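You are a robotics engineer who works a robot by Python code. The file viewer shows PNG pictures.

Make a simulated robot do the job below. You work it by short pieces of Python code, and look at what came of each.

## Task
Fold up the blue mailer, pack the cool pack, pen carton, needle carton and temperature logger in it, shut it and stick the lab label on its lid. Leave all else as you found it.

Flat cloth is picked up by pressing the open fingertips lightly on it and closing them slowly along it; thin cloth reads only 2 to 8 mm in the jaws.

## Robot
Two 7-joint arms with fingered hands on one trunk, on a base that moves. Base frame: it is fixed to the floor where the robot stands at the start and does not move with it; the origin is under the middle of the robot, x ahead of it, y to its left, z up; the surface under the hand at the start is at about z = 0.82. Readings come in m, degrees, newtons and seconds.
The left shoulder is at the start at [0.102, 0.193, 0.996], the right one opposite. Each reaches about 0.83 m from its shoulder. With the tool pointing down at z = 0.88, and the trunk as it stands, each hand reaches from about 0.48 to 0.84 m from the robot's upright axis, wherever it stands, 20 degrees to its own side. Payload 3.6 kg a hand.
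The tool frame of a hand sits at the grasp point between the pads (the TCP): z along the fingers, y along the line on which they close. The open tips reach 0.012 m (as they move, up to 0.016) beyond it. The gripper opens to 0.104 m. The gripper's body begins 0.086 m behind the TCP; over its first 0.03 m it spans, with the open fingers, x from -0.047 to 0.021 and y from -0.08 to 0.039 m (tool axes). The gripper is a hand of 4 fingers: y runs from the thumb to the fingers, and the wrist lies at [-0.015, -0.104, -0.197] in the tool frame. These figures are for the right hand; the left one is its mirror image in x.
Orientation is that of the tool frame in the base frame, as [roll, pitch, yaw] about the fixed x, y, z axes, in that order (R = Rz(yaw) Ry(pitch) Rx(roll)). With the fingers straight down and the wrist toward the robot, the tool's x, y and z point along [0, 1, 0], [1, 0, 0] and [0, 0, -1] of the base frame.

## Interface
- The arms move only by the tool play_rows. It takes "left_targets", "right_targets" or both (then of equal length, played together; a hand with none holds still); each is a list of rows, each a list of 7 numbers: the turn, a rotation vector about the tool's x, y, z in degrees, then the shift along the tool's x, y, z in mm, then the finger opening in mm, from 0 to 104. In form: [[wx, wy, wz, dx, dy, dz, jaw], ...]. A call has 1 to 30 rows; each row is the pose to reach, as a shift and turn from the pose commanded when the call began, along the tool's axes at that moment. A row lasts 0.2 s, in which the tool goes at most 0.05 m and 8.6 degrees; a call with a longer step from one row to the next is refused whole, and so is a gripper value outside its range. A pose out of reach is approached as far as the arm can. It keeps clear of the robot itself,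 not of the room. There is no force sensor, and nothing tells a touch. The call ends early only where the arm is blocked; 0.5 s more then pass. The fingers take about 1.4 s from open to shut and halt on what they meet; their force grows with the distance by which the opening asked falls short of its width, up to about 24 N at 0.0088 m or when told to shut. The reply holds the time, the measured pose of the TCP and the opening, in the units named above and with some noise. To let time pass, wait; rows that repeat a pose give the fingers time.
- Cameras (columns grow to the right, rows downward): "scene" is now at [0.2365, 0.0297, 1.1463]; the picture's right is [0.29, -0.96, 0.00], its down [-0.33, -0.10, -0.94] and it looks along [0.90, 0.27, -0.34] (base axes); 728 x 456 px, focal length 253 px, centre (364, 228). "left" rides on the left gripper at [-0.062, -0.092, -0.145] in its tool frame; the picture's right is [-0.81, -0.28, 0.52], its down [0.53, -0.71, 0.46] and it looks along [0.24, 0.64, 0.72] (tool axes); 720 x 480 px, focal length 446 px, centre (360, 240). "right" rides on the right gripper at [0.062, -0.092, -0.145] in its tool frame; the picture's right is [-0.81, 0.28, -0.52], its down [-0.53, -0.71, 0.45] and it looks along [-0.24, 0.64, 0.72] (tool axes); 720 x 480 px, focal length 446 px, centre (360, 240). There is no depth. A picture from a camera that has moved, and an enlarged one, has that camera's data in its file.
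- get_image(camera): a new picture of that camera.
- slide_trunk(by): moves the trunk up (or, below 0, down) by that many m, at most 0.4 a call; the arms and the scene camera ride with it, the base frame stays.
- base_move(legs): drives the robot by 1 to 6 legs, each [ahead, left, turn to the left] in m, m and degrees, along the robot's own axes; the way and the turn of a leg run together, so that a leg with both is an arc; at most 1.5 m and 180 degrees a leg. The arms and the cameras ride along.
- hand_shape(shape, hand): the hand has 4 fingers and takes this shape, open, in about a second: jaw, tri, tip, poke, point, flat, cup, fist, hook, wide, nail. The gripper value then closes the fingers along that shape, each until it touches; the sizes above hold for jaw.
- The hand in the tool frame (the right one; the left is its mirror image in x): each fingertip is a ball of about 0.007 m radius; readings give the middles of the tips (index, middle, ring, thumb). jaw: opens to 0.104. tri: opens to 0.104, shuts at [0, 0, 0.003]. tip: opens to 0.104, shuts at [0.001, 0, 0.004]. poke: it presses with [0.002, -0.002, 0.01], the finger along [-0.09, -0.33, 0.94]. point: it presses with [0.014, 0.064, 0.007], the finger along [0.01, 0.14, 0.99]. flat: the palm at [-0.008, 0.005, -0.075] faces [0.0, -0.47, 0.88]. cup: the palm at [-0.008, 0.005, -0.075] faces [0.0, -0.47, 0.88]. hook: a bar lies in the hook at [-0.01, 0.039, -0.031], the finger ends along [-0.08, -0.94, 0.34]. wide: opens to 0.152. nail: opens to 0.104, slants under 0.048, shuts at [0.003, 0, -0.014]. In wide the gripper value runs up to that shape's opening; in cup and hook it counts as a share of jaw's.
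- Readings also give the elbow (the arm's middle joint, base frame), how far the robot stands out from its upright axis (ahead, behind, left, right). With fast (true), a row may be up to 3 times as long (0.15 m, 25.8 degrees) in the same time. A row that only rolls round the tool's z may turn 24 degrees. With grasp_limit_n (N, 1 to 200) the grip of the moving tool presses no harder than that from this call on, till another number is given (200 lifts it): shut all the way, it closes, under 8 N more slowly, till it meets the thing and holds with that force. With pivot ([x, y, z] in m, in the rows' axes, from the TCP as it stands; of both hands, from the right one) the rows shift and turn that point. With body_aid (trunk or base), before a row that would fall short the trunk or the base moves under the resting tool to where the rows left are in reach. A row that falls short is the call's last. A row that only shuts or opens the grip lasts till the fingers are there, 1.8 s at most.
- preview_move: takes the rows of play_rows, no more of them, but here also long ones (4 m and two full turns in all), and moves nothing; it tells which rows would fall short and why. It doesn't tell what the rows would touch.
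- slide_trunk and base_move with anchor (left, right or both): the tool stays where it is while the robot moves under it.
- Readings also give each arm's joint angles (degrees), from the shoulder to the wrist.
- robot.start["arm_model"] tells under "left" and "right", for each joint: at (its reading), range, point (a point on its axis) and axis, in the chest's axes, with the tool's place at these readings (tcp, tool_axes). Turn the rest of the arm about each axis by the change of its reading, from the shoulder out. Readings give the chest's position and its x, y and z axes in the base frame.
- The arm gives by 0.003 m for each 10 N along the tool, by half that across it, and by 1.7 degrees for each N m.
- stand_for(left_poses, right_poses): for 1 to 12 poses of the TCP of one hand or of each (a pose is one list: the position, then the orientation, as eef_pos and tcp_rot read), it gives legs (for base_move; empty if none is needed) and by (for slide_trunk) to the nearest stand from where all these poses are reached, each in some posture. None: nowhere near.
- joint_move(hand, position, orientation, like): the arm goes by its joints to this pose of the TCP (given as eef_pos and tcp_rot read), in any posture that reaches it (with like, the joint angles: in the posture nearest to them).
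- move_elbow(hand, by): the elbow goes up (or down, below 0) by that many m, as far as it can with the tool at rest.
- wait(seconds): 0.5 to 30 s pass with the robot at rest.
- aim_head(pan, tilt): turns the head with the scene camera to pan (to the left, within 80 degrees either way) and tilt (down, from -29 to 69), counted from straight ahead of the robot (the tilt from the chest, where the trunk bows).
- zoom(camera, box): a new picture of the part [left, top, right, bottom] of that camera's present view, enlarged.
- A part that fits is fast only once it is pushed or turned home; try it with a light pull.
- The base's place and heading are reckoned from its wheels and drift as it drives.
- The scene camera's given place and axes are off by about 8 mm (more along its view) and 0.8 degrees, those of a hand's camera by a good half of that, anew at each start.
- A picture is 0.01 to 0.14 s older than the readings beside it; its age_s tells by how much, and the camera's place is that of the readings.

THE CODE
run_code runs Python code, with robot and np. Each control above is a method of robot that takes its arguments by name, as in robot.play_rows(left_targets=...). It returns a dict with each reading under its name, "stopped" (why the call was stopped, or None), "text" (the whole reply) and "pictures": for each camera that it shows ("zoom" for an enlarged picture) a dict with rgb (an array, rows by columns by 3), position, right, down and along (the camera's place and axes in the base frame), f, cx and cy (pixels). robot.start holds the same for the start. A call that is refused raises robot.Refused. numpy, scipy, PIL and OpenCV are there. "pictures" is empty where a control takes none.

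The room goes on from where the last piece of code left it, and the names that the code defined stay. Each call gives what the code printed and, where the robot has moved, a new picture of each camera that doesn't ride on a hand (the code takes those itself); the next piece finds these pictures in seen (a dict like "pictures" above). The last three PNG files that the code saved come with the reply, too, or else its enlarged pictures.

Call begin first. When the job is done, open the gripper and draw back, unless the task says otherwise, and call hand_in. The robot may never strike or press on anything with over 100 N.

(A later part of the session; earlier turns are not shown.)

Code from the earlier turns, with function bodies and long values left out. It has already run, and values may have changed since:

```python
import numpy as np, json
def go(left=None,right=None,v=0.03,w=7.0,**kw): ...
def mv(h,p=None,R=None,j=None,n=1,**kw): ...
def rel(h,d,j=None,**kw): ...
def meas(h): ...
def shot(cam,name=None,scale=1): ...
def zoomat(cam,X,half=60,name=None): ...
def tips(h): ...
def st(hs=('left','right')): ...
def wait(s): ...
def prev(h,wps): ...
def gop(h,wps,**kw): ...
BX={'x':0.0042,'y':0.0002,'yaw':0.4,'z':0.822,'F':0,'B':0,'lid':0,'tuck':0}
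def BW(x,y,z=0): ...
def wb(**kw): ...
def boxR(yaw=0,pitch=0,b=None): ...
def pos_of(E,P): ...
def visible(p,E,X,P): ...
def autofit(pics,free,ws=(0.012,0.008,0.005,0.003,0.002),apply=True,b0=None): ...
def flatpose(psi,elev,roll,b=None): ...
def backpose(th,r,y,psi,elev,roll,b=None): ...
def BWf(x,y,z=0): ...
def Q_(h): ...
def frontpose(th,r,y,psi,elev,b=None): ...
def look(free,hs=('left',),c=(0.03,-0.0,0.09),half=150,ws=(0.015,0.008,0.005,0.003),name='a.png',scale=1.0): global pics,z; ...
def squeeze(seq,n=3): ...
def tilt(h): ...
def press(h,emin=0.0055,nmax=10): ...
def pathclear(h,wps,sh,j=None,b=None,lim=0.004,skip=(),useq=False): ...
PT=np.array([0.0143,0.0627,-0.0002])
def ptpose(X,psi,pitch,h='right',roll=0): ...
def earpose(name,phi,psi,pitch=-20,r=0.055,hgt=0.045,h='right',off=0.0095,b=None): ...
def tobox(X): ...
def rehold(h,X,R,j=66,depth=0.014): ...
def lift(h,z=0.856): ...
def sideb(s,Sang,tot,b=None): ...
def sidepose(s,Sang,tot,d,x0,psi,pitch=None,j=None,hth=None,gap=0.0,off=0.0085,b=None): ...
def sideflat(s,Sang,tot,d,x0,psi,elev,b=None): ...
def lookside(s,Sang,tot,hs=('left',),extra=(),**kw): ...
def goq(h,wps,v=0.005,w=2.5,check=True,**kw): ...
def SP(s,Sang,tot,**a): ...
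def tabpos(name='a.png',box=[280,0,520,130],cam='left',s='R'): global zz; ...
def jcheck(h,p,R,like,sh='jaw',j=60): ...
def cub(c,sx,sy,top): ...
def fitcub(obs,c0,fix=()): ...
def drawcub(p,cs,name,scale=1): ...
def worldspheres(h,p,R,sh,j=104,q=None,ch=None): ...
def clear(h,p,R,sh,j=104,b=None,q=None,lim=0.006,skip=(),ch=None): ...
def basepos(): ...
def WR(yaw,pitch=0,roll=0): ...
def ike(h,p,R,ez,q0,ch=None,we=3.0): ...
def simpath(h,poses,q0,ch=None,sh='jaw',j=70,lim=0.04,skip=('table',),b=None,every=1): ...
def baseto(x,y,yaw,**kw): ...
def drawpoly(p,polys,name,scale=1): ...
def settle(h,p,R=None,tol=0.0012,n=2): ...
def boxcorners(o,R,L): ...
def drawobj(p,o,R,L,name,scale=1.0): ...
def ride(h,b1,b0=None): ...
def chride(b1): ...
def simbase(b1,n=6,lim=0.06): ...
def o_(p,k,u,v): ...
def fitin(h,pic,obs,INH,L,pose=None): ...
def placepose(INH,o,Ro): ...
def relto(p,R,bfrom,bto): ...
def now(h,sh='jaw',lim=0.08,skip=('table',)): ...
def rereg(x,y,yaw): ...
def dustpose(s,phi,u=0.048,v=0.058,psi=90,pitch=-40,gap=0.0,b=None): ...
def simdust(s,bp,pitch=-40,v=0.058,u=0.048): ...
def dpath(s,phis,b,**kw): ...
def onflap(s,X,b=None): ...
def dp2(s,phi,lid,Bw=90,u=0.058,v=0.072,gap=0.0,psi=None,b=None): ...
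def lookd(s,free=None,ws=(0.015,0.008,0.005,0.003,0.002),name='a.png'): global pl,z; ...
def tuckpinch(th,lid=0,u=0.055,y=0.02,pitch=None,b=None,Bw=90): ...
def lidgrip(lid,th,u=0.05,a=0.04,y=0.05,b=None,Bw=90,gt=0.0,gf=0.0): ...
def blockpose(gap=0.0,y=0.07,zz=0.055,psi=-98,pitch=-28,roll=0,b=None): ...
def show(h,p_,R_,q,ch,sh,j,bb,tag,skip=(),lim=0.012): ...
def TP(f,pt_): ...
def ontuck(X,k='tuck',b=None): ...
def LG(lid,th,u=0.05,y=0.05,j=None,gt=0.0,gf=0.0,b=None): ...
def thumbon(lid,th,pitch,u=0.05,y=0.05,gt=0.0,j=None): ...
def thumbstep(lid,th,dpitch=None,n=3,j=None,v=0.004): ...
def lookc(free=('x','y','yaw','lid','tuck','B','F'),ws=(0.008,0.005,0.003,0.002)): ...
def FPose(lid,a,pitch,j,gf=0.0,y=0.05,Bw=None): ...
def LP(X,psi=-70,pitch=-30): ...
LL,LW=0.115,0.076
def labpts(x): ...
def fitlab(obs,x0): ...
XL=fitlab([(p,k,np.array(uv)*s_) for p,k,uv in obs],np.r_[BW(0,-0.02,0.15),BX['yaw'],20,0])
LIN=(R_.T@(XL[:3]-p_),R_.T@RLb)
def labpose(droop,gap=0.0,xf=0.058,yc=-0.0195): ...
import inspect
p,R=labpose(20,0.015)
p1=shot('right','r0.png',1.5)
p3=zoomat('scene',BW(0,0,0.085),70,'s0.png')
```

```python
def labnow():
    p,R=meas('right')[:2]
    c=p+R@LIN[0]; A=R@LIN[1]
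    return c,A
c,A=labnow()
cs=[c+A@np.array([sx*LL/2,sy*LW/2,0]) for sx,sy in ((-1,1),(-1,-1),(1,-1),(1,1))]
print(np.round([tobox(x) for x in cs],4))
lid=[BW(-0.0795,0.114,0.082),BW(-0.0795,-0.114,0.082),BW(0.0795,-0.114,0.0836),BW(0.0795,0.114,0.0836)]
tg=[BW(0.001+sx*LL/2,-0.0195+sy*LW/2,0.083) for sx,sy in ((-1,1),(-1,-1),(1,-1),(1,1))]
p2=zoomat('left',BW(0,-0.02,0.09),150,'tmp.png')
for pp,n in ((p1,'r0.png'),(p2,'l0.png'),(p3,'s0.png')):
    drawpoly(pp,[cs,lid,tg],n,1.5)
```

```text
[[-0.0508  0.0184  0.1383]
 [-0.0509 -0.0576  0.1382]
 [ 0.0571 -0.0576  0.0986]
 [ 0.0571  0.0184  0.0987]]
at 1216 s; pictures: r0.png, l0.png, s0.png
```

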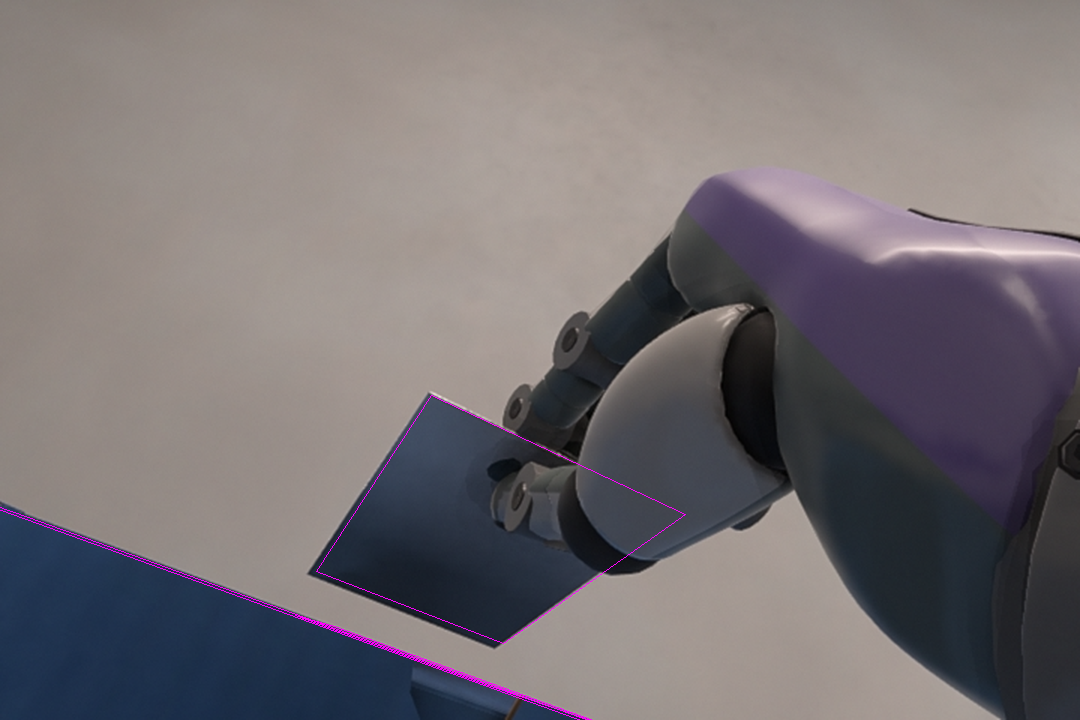

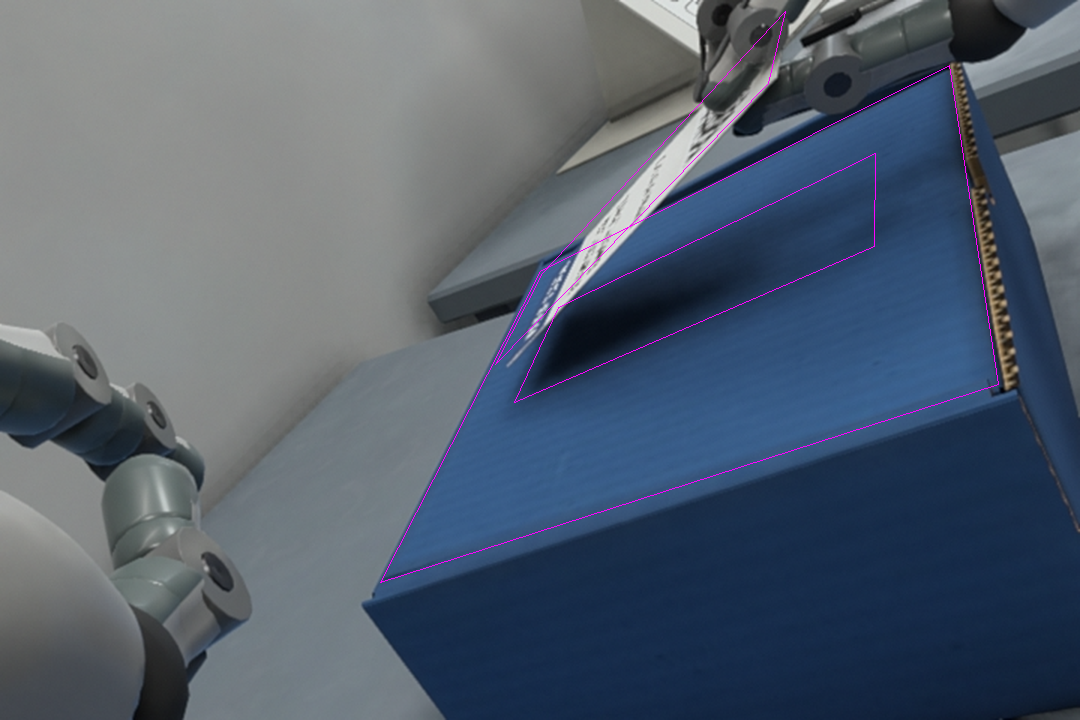

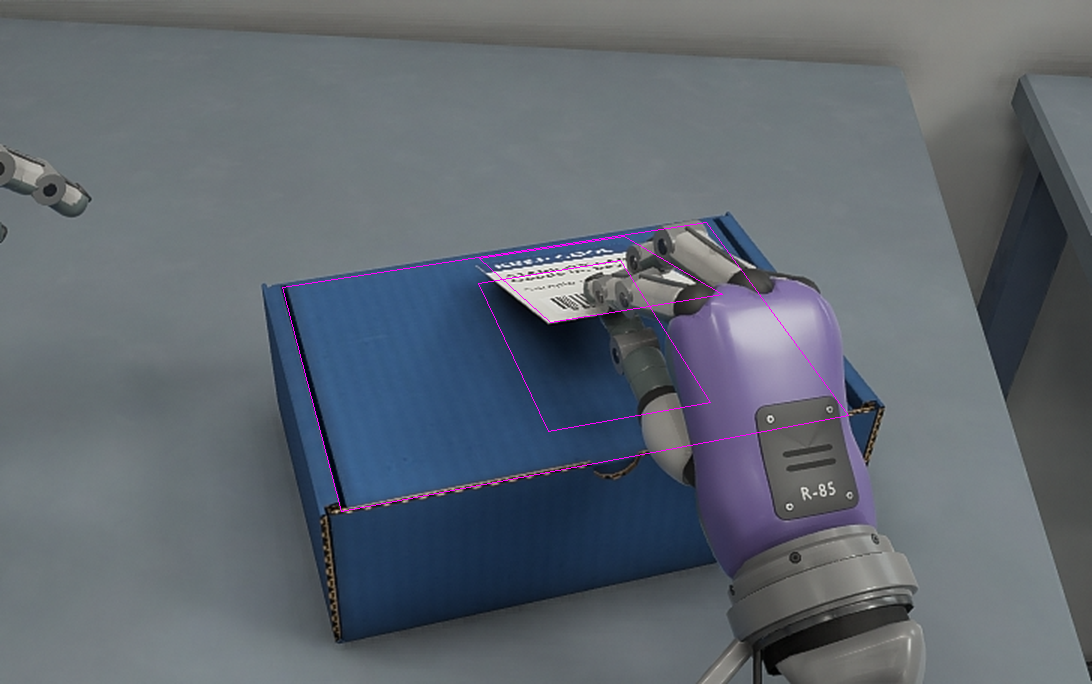

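```python
print(PT)
def tipL():
    p,R=meas('left')[:2]; return p+R@(PT if np.ndim(PT)==1 else PT['left'])
try: print(tobox(tipL()))
except Exception as e: print(repr(e))
print(tips('left'))
for psi,pit in ((-60,-30),(-70,-30),(-60,-20),(-70,-15),(-80,-20)):
    r=LP(BW(0.049,-0.012,0.094),psi,pit); p,R=r[:2]
    lo=[tobox(p+R@np.array([x,y,z])) for x in (0.047,-0.027) for y in (-0.052,) for z in (-0.129,-0.05,-0.01)]
    print(psi,pit,'tcp',np.round(tobox(p),3),'wrist',np.round(tobox(p+R@np.array([0.015,-0.104,-0.197])),3),'cam',np.round(tobox(p+R@np.array([-0.062,-0.092,-0.145])),3),'thumbish',np.round(lo,3).tolist())
```

```text
[ 0.0143  0.0627 -0.0002]
[0.0652 0.2132 0.1703]
[[-0.0058  0.0341  0.9928]
 [-0.0598  0.108   1.0066]
 [-0.0538  0.1238  1.0103]
 [-0.0405  0.0561  1.    ]]
-60 -30 tcp [0.034 0.042 0.062] wrist [-0.047  0.213  0.181] cam [-0.095  0.143  0.142] thumbish [[0.02, 0.16, 0.148], [0.04, 0.126, 0.08], [0.05, 0.109, 0.045], [-0.044, 0.123, 0.148], [-0.024, 0.089, 0.08], [-0.014, 0.072, 0.045]]
-70 -30 tcp [0.044 0.044 0.062] wrist [-0.006  0.226  0.181] cam [-0.066  0.166  0.142] thumbish [[0.051, 0.163, 0.148], [0.064, 0.126, 0.08], [0.071, 0.107, 0.045], [-0.019, 0.138, 0.148], [-0.005, 0.1, 0.08], [0.001, 0.082, 0.045]]
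-60 -20 tcp [0.032 0.046 0.072] wrist [-0.038  0.197  0.222] cam [-0.09   0.133  0.177] thumbish [[0.026, 0.15, 0.176], [0.04, 0.127, 0.102], [0.047, 0.115, 0.064], [-0.038, 0.113, 0.176], [-0.024, 0.09, 0.102], [-0.018, 0.078, 0.064]]
-70 -15 tcp [0.042 0.05  0.078] wrist [0.004 0.197 0.241] cam [-0.06   0.147  0.194] thumbish [[0.057, 0.144, 0.189], [0.064, 0.125, 0.112], [0.068, 0.115, 0.074], [-0.012, 0.119, 0.189], [-0.005, 0.1, 0.112], [-0.002, 0.09, 0.074]]
-80 -20 tcp [0.053 0.048 0.072] wrist [0.039 0.214 0.222] cam [-0.032  0.172  0.177] thumbish [[0.083, 0.148, 0.176], [0.088, 0.122, 0.102], [0.09, 0.108, 0.064], [0.01, 0.135, 0.176], [0.015, 0.109, 0.102], [0.017, 0.095, 0.064]]
at 1216 s; pictures: none, as the robot has not moved
```

```python
p0,R0=meas('left')[:2]
T=(np.array(tips('left'))-p0)@R0; print(np.round(T,4))
r=LP(BW(0.04,0.2,0.17),-60,-30); print(r[0],p0)
for psi,pit in ((-60,-30),(-60,-20),(-60,-10),(-70,-15)):
    p,R=LP(BW(0.049,-0.015,0.094),psi,pit)[:2]
    print(psi,pit,np.round([tobox(p+R@t) for t in T],3).tolist())
    try: print('  ',clear('left',p,R,'point',lim=0.02))
    except Exception as e: print('  E',repr(e))
    try: print('  ',prev('left',[(LP(BW(0.049,-0.015,0.13),psi,pit)[0],R,None),(p,R,None)]))
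    except Exception as e: print('  E',repr(e))
print(np.round([tobox(t) for t in tips('right')],3))
```

```text
[[-0.0137  0.0632 -0.0004]
 [ 0.0091 -0.0068 -0.0565]
 [ 0.0251 -0.0097 -0.0624]
 [-0.0187  0.0314 -0.0269]]
[-0.0401  0.0802  0.9605] [-0.0394  0.0793  0.961 ]
-60 -30 [[0.05, -0.015, 0.094], [0.025, 0.073, 0.108], [0.036, 0.086, 0.112], [0.025, 0.018, 0.101]]
   {'lid:thumb': -8, 'lid:ring': -3, 'lid:middle': -2, 'lid:indextip': 4, 'lid:thumbtip': 12, 'lid:index': 14, 'B:ring': 18}
   [10 rows] every row is in reach
-60 -20 [[0.05, -0.015, 0.094], [0.027, 0.07, 0.123], [0.038, 0.082, 0.128], [0.026, 0.016, 0.108]]
   {'lid:thumb': 3, 'lid:indextip': 4, 'lid:ring': 10, 'lid:middle': 10, 'lid:index': 16, 'lid:thumbtip': 19}
   [10 rows] every row is in reach
-60 -10 [[0.05, -0.015, 0.094], [0.03, 0.064, 0.137], [0.042, 0.076, 0.143], [0.027, 0.014, 0.115]]
   {'lid:indextip': 4, 'lid:thumb': 13, 'lid:index': 17}
   [9 rows] every row is in reach
-70 -15 [[0.05, -0.015, 0.094], [0.043, 0.07, 0.13], [0.057, 0.079, 0.135], [0.032, 0.018, 0.112]]
   {'lid:indextip': 4, 'lid:thumb': 8, 'lid:ring': 16, 'lid:middle': 16, 'lid:index': 16}
   [9 rows] every row is in reach
[[-0.034 -0.01   0.137]
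 [-0.033 -0.028  0.136]
 [-0.101 -0.05   0.143]
 [-0.038 -0.018  0.127]]
at 1216 s; pictures: scene
```

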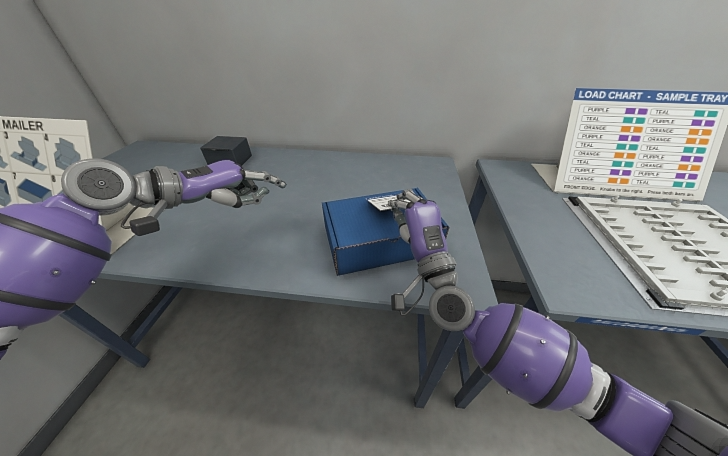

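```python
PS,PI=-72,-8
w=[LP(BW(0.049,0.12,0.17),-66,-18),LP(BW(0.049,0.03,0.15),PS,PI),LP(BW(0.049,-0.017,0.135),PS,PI)]
wp=[(a[0],a[1],None) for a in w]
print(prev('left',wp))
gop('left',wp,v=0.02,w=4)
st()
print(np.round([tobox(t) for t in tips('left')],4))
p2=shot('left','l0.png',1.5); p3=zoomat('scene',BW(0,0,0.085),70,'s0.png')
```

```text
[8 rows] every row is in reach
left [ 0.0498 -0.1078  0.949 ] z [ 0.09 -0.11 -0.99] y [ 0.62 -0.77  0.14] gap 0.0958 point q [101  10 -50  54  74 -66 -31] elb [-0.29  0.09  1.07] err [-0.1  0.1  0.9] 0.4deg
right [-0.0031 -0.1976  0.9569] z [ 0.88  0.42 -0.22] y [0.24 0.   0.97] gap 0.0001 tri q [ 51  38 -48 105 -86 -41 125] elb [-0.37 -0.53  0.91] err [-0.6 -0.4  0.5] 0.2deg
[[ 0.0498 -0.0171  0.1364]
 [ 0.0471  0.0634  0.182 ]
 [ 0.0611  0.0719  0.1875]
 [ 0.034   0.0148  0.158 ]]
at 1219 s; pictures: scene, l0.png, s0.png
```

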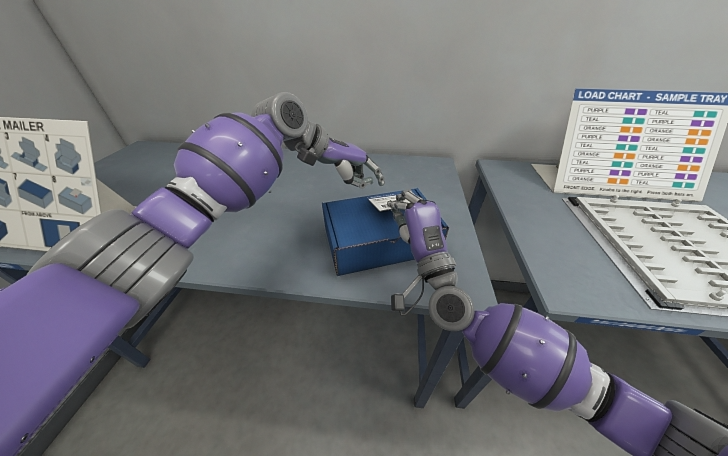

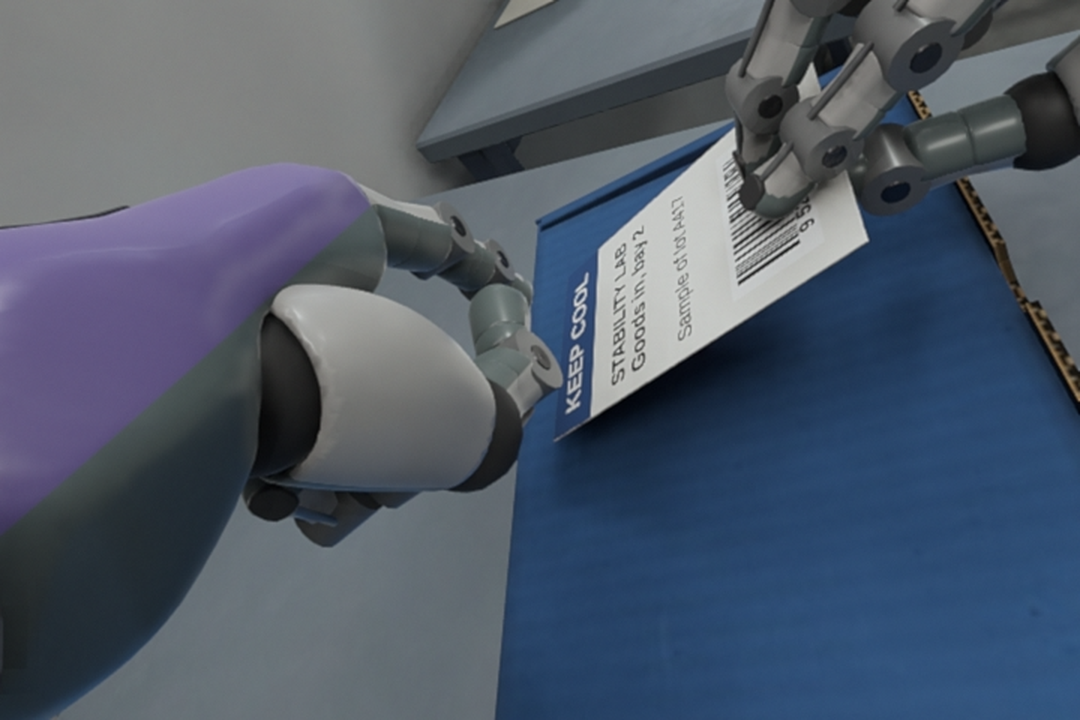

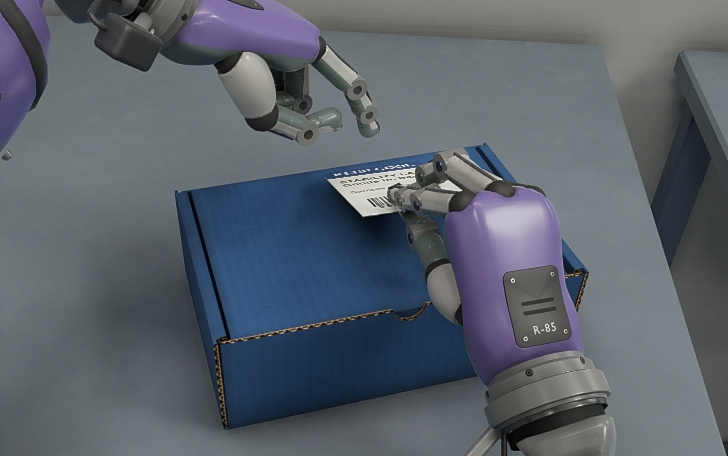

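```python
p1=shot('right','r0.png',1.5)
pz=zoomat('left',BW(0.0,-0.02,0.11),130,'l0.png')
c,A=labnow()
cs=[c+A@np.array([sx*LL/2,sy*LW/2,0]) for sx,sy in ((-1,1),(-1,-1),(1,-1),(1,1))]
drawpoly(pz,[cs,lid],'l1.png',1.5)
```

```text
at 1219 s; pictures: r0.png, l0.png, l1.png
```

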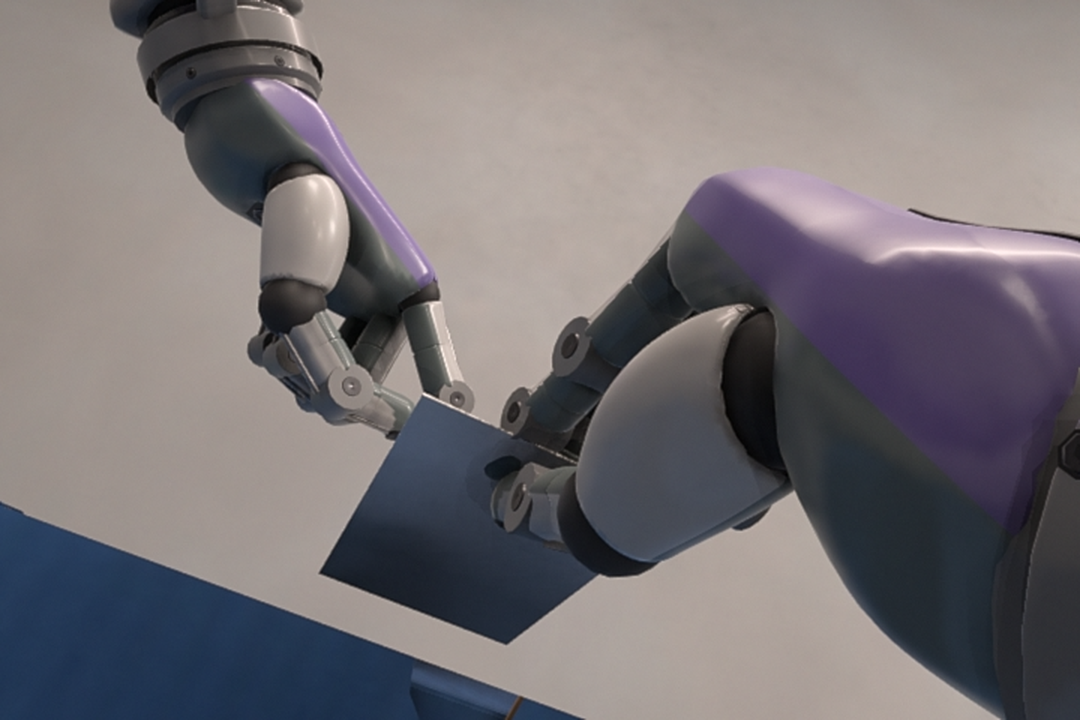

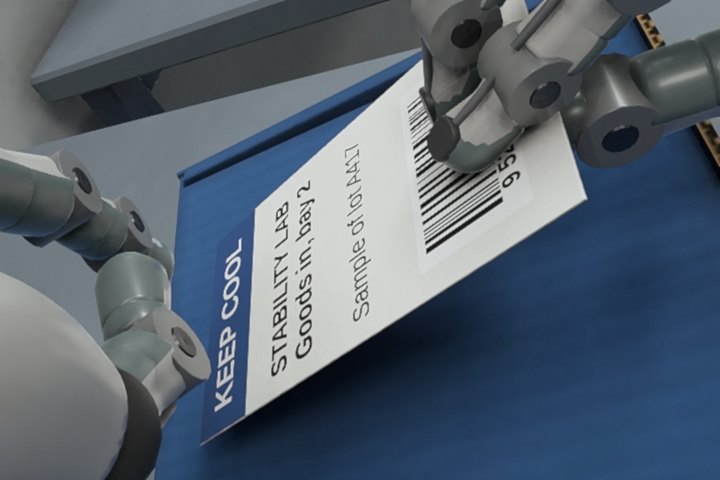

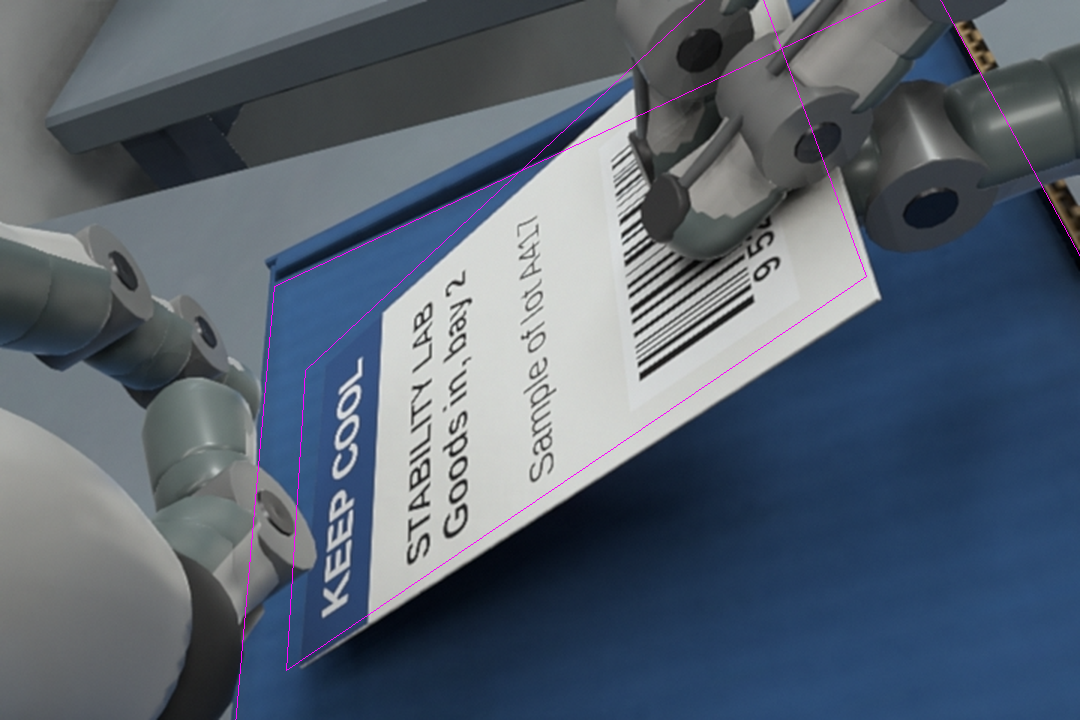

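```python
obs=[(p1,'nl',np.array([423,393])/1.5),(p1,'fl',np.array([319,573])/1.5),(p1,'fr',np.array([508,644])/1.5),
     (pz,'nl',np.array([587,199.])),(pz,'fl',np.array([200,446.])),(pz,'fr',np.array([219,243.]))]
x0=np.r_[c,20.6,20,0]
r=fitlab(obs,x0); print(r)
```

```text
label centre [ 0.0003 -0.0184  0.118 ] yaw -2.0 droop 20.3 roll 0.0 res mm [0.8 0.6 0.9 1.  0.7 1. ]
{'nl': [-0.0522, 0.0215, 0.1379], 'nr': [-0.0549, -0.0545, 0.1379], 'fr': [0.0529, -0.0583, 0.0981], 'fl': [0.0556, 0.0177, 0.0981]}
[ 0.0324 -0.1837  0.94   18.5606 20.2804  0.0098]
at 1219 s; pictures: none, as the robot has not moved
```

```python
XL=r
pts_,A_=labpts(XL)
pr,Rr=meas('right')[:2]
LIN=(Rr.T@(XL[:3]-pr), Rr.T@A_)
print(LIN)
p,R=labpose(19.5,0.008); print(tobox(p))
print(clear('right',labpose(19.5,0.0)[0],R,'tri',j=0,lim=0.02))
mv('right',p,R,v=0.008,w=2); settle('right',p,R)
p1=shot('right','r0.png',1.5)
pz=zoomat('left',BW(0.0,-0.02,0.10),130,'l0.png')
c,A=labnow()
cs=[c+A@np.array([sx*LL/2,sy*LW/2,0]) for sx,sy in ((-1,1),(-1,-1),(1,-1),(1,1))]
print(np.round([tobox(x) for x in cs],4))
drawpoly(pz,[cs,lid,tg],'l0.png',1.5);drawpoly(p1,[cs],'r0.png',1.5)
```

```text
(array([-0.0037, -0.0077,  0.0408]), array([[-0.1287,  0.99  ,  0.0581],
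       [-0.1187, -0.0736,  0.9902],
       [ 0.9846,  0.1206,  0.127 ]]))
[-0.0345 -0.0214  0.1272]
Traceback (most recent call last):
  File "code250", line 7, in <module>
    print(clear('right',labpose(19.5,0.0)[0],R,'tri',j=0,lim=0.02))
          ~~~~~^^^^^^^^^^^^^^^^^^^^^^^^^^^^^^^^^^^^^^^^^^^^^^^^^^^
KeyError: 'tri'
at 1219 s; pictures: none, as the robot has not moved
```

```python
print(clear('right',labpose(19.5,0.0)[0],R,'jaw',j=0,lim=0.02))
mv('right',p,R,v=0.008,w=2); settle('right',p,R)
p1=shot('right','r0.png',1.5)
pz=zoomat('left',BW(0.0,-0.02,0.10),130,'l0.png')
c,A=labnow()
cs=[c+A@np.array([sx*LL/2,sy*LW/2,0]) for sx,sy in ((-1,1),(-1,-1),(1,-1),(1,1))]
print(np.round([tobox(x) for x in cs],4))
drawpoly(pz,[cs,lid,tg],'l0.png',1.5);drawpoly(p1,[cs],'r0.png',1.5)
```

```text
{'F:thumb': 8, 'lid:thumb': 10, 'tuck:thumb': 11, 'table:wrist': 18}
[[-0.0517  0.0186  0.1302]
 [-0.0513 -0.0574  0.1305]
 [ 0.057  -0.057   0.0918]
 [ 0.0566  0.019   0.0915]]
at 1220 s; pictures: scene, l0.png, r0.png
```

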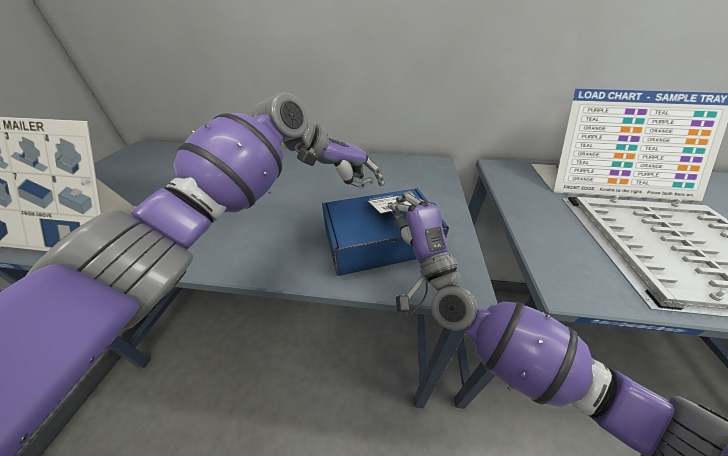

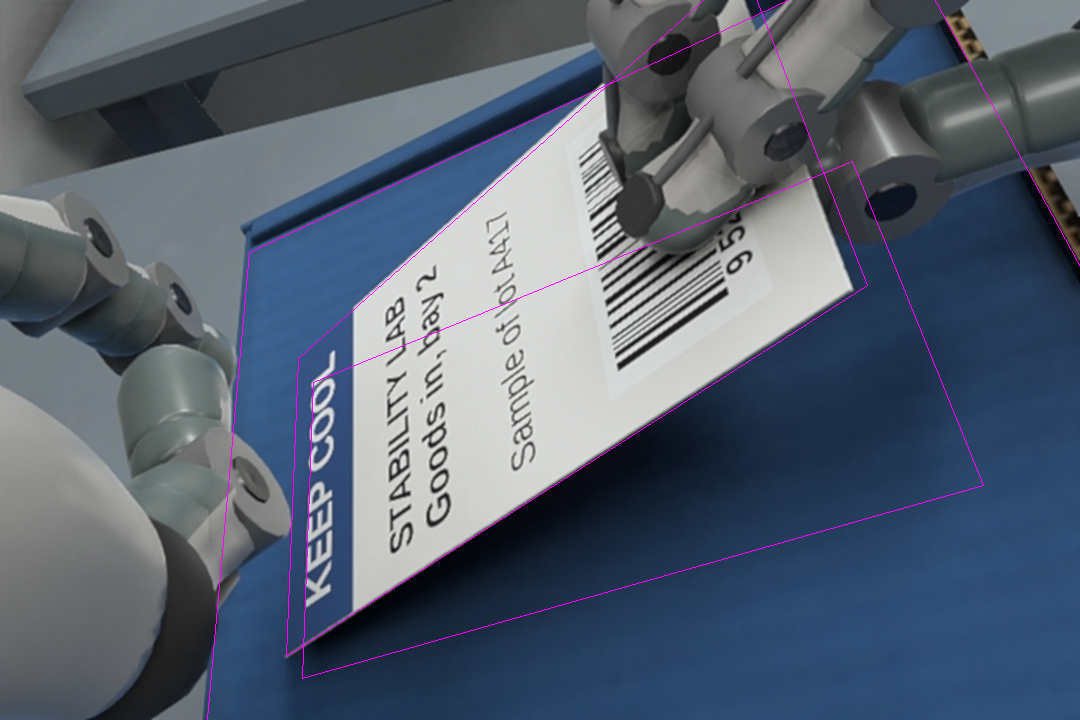

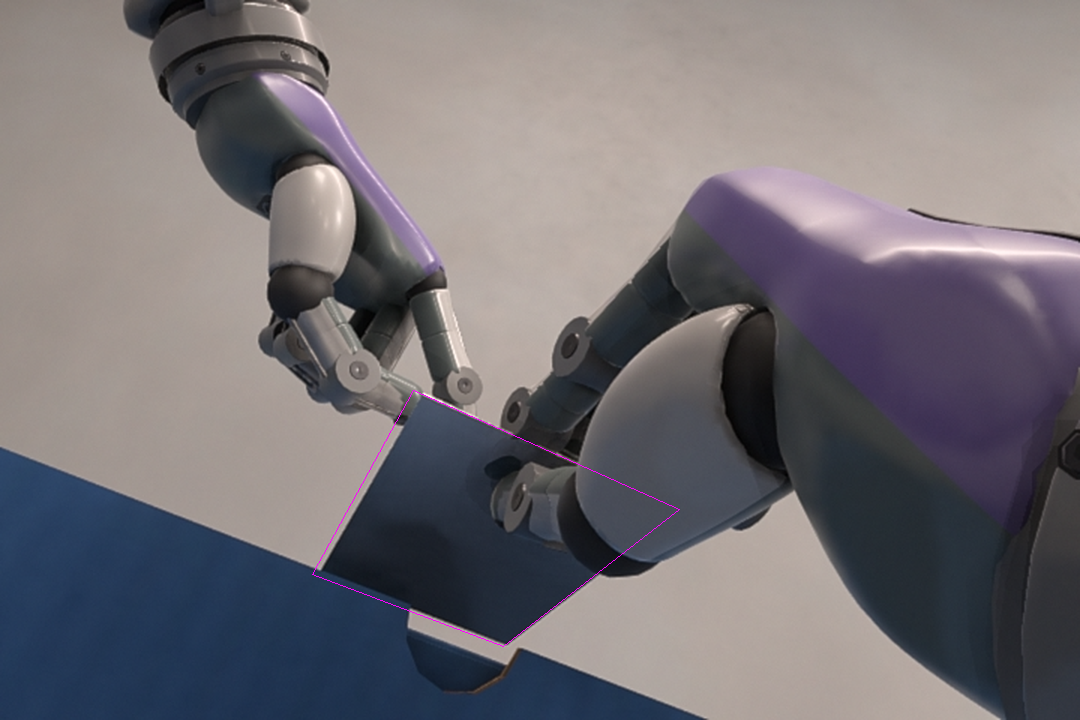

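```python
p,R=labpose(19.5,0.0005,xf=0.0585)
mv('right',p,R,v=0.003,w=2); settle('right',p,R)
st()
pz=zoomat('left',BW(0.03,-0.02,0.09),90,'l0.png')
c,A=labnow()
cs=[c+A@np.array([sx*LL/2,sy*LW/2,0]) for sx,sy in ((-1,1),(-1,-1),(1,-1),(1,1))]
print(np.round([tobox(x) for x in cs],4))
drawpoly(pz,[cs,tg],'l1.png',1.5)
p3=zoomat('scene',BW(0,0,0.085),50,'s0.png')
```

```text
left [ 0.0496 -0.1075  0.9489] z [ 0.09 -0.11 -0.99] y [ 0.62 -0.77  0.14] gap 0.0958 point q [101  10 -50  54  74 -66 -31] elb [-0.29  0.09  1.07] err [-0.3  0.3  0.8] 0.4deg
right [ 0.003  -0.1989  0.9425] z [ 0.86  0.46 -0.21] y [0.23 0.01 0.97] gap 0.0001 tri q [ 53  39 -50 101 -92 -41 134] elb [-0.37 -0.53  0.92] err [ 0.8 -0.4 -0.4] 0.4deg
[[-0.0487  0.0175  0.1232]
 [-0.0483 -0.0585  0.1235]
 [ 0.06   -0.0581  0.0848]
 [ 0.0596  0.0179  0.0845]]
at 1222 s; pictures: scene, l0.png, l1.png, s0.png
```

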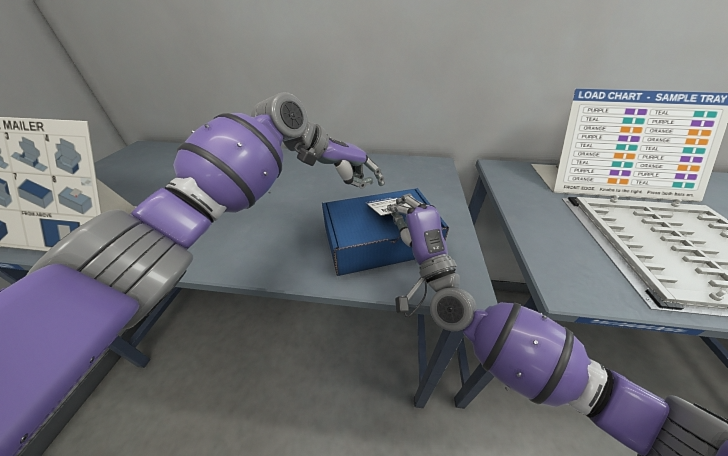

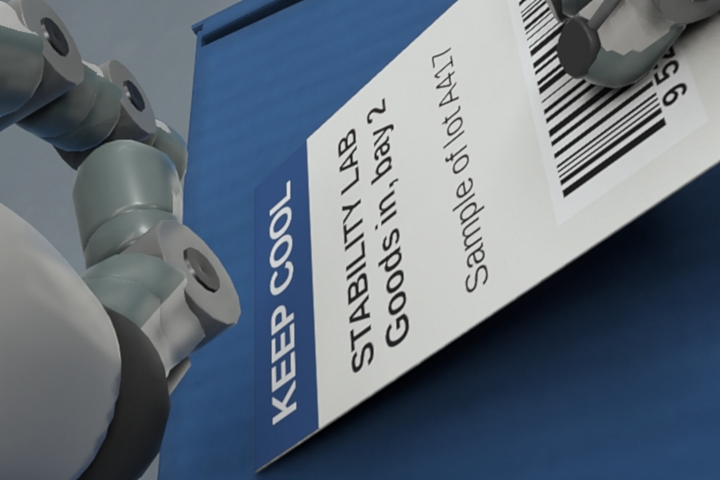

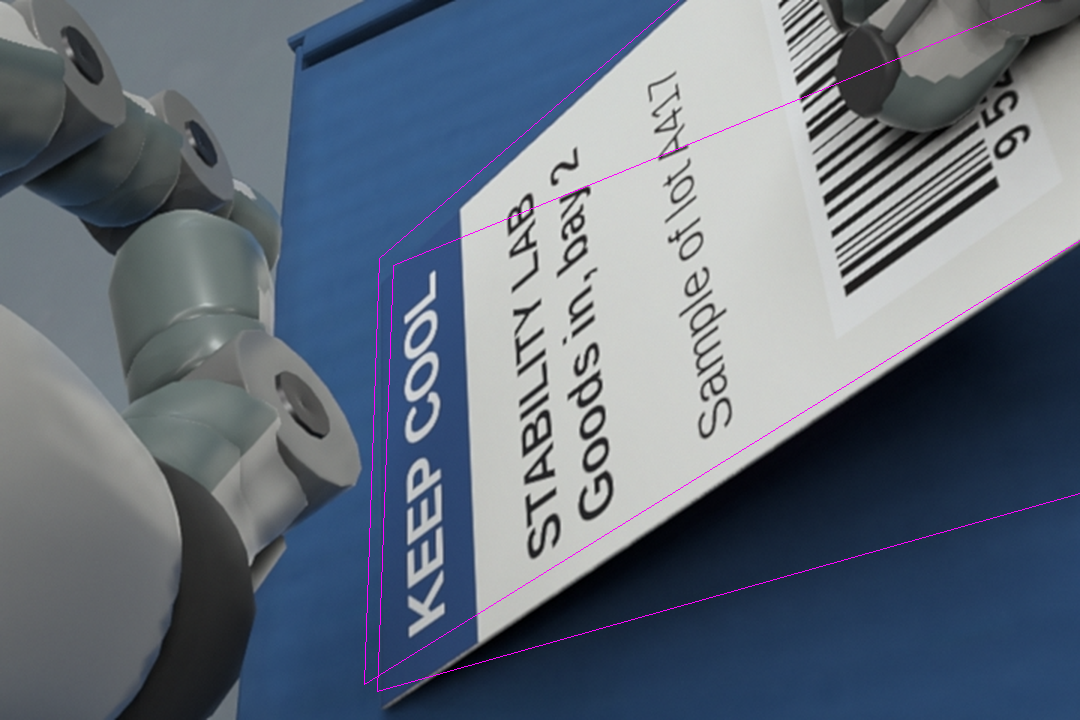

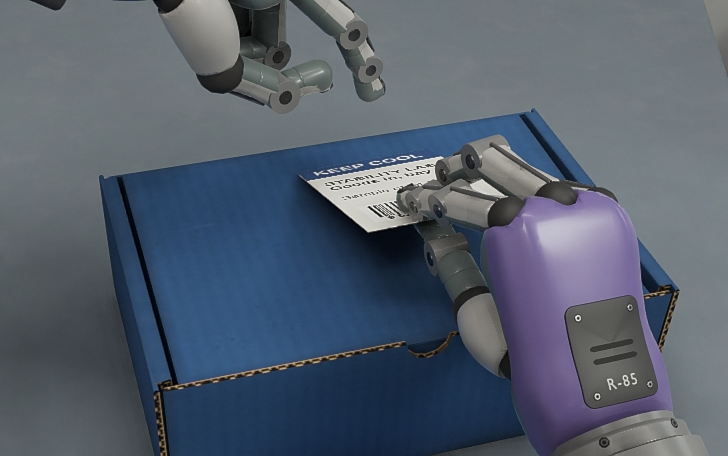

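```python
p,R=LP(BW(0.049,-0.018,0.104),PS,PI)[:2]
mv('left',p,R,v=0.012); settle('left',p,R)
print(np.round(tobox(tips('left')[0]),4))
p3=zoomat('scene',BW(0.02,-0.01,0.095),36,'s0.png')
pz=zoomat('left',BW(0.04,-0.02,0.09),110,'l0.png')
for i in range(5):
    rel('left',np.array([0,0,-0.002]),v=0.002)
    print(i,np.round(tobox(tips('left')[0]),4),np.round(tobox(tips('right')[0]),4))
st()
p3=zoomat('scene',BW(0.02,-0.01,0.095),36,'s1.png')
```

```text
[ 0.0489 -0.0192  0.1055]
0 [ 0.0493 -0.0174  0.1035] [-0.031  -0.0131  0.1224]
1 [ 0.0502 -0.0182  0.1017] [-0.031  -0.0131  0.1224]
2 [ 0.0496 -0.018   0.0999] [-0.031  -0.0131  0.1224]
3 [ 0.0501 -0.0181  0.0983] [-0.031  -0.0132  0.1224]
4 [ 0.0497 -0.0186  0.0965] [-0.031  -0.0131  0.1224]
left [ 0.0502 -0.1092  0.909 ] z [ 0.09 -0.11 -0.99] y [ 0.62 -0.77  0.14] gap 0.0958 point q [ 97   9 -50  53  73 -63 -33] elb [-0.29  0.09  1.05] err [0.9 0.3 0.9] 0.4deg
right [ 0.0008 -0.199   0.9424] z [ 0.86  0.46 -0.21] y [0.23 0.01 0.97] gap 0.0001 tri q [ 52  39 -50 101 -92 -41 134] elb [-0.36 -0.53  0.92] err [-1.4 -0.4 -0.5] 0.4deg
at 1226 s; pictures: scene, s0.png, l0.png, s1.png
```

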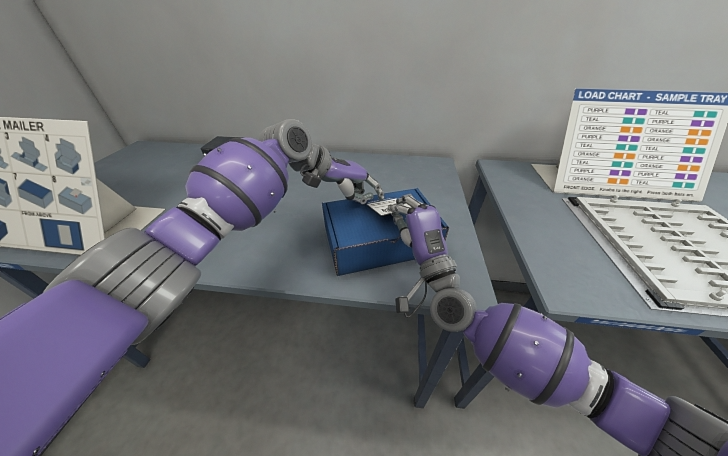

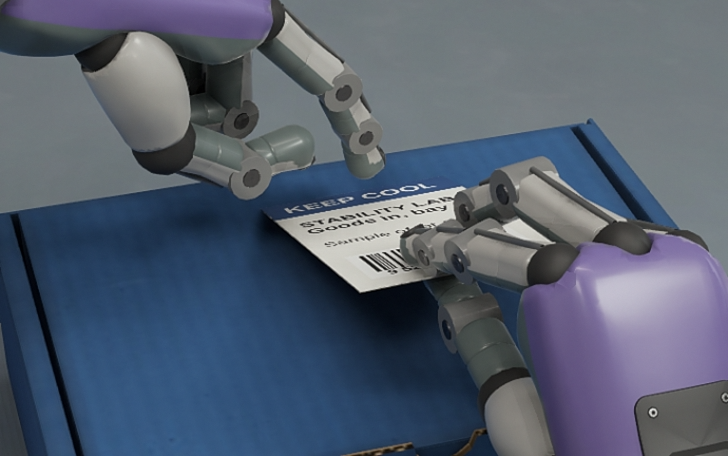

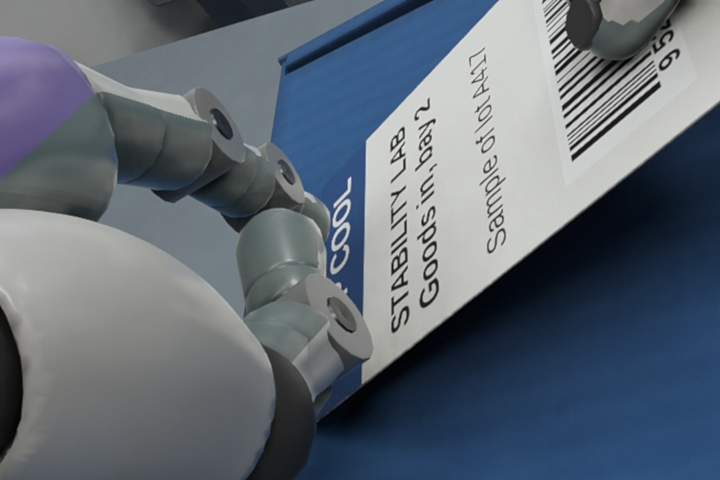

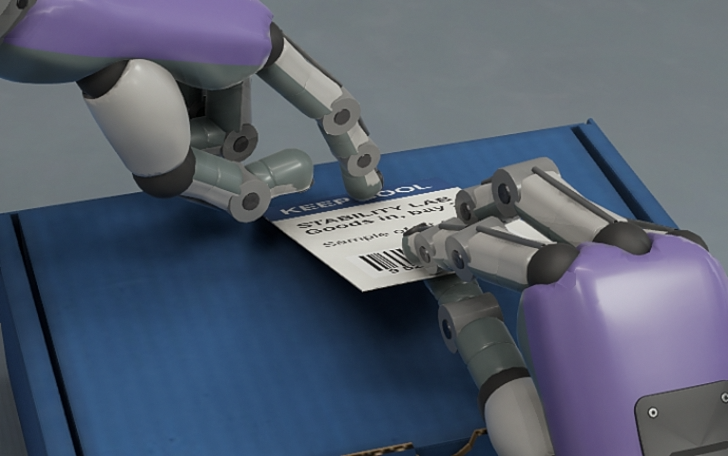

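```python
zc=0.0955
for i in range(5):
    rel('left',np.array([0,0,-0.0015]),v=0.002); zc-=0.0015
    t=tobox(tips('left')[0])
    print(i,round(zc,4),np.round(t,4),np.round(tobox(tips('right')[0]),4))
    if t[2]-zc>0.0032: break
st()
p3=zoomat('scene',BW(0.02,-0.01,0.095),36,'s1.png')
pz=zoomat('left',BW(0.02,-0.02,0.09),150,'l0.png')
```

```text
0 0.094 [ 0.0474 -0.0172  0.0939] [-0.0311 -0.0131  0.1224]
1 0.0925 [ 0.049  -0.0175  0.0924] [-0.0309 -0.0131  0.1227]
2 0.091 [ 0.0493 -0.0189  0.0935] [-0.0309 -0.0131  0.1226]
3 0.0895 [ 0.049  -0.0188  0.0938] [-0.0309 -0.013   0.1227]
left [ 0.0494 -0.1092  0.9057] z [ 0.1  -0.12 -0.99] y [ 0.62 -0.77  0.15] gap 0.0 point q [ 96   9 -50  53  73 -62 -34] elb [-0.3   0.08  1.05] err [0.  0.3 3.6] 0.9deg
right [ 0.0008 -0.1989  0.9427] z [ 0.86  0.46 -0.21] y [0.23 0.01 0.97] gap 0.0001 tri q [ 52  39 -50 101 -92 -41 134] elb [-0.36 -0.53  0.92] err [-1.4 -0.3 -0.2] 0.4deg
at 1229 s; pictures: scene, s1.png, l0.png
```

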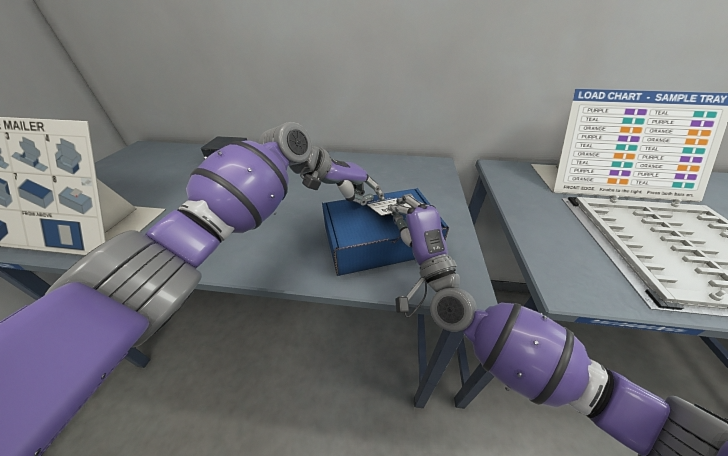

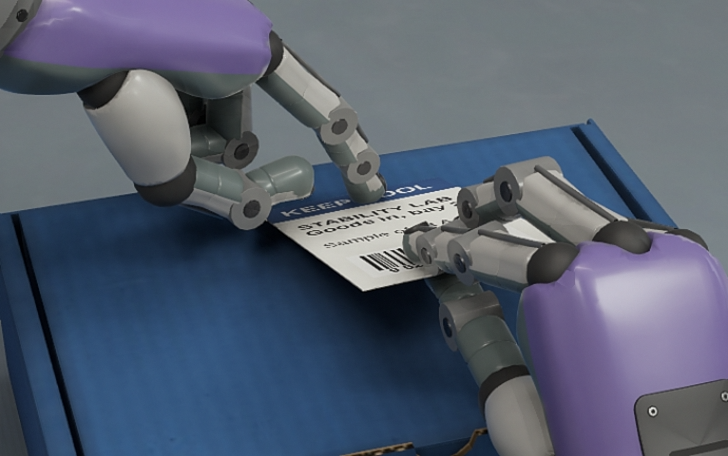

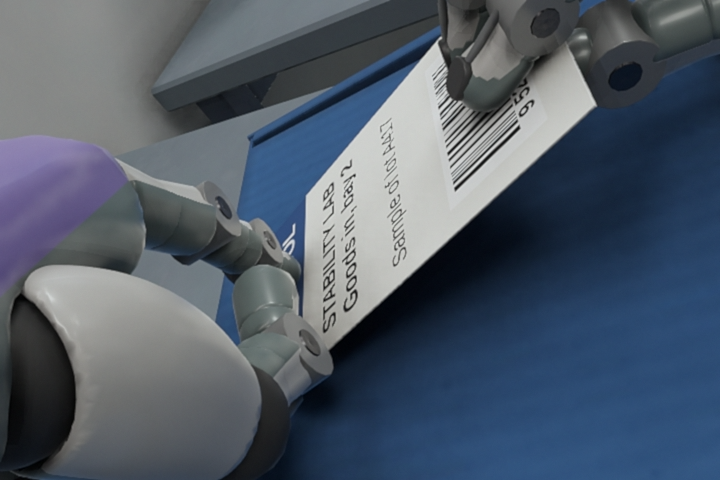

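```python
rel('right',np.array([0,0,0.002]),j=10,v=0.002)
wait(0.5)
st()
print(np.round([tobox(t) for t in tips('right')],4), np.round(tobox(tips('left')[0]),4))
p3=zoomat('scene',BW(0.0,-0.01,0.095),40,'s1.png')
pz=zoomat('left',BW(0.0,-0.02,0.10),170,'l0.png')
p1=shot('right','r0.png',1.2)
```

```text
left [ 0.0495 -0.1098  0.9052] z [ 0.1  -0.12 -0.99] y [ 0.62 -0.77  0.15] gap 0.0961 point q [ 96   9 -50  53  73 -62 -34] elb [-0.3   0.08  1.05] err [ 0.2 -0.3  3.1] 1.0deg
right [-0.0002 -0.1991  0.9457] z [ 0.86  0.46 -0.21] y [0.23 0.01 0.97] gap 0.0131 tri q [ 52  39 -50 102 -92 -40 133] elb [-0.36 -0.53  0.92] err [-2.4 -0.6  0.8] 0.4deg
[[-0.0299 -0.0127  0.1356]
 [-0.0281 -0.0306  0.1345]
 [-0.0902 -0.0535  0.1273]
 [-0.0365 -0.0202  0.1056]] [ 0.0491 -0.0184  0.0924]
at 1230 s; pictures: scene, s1.png, l0.png, r0.png
```

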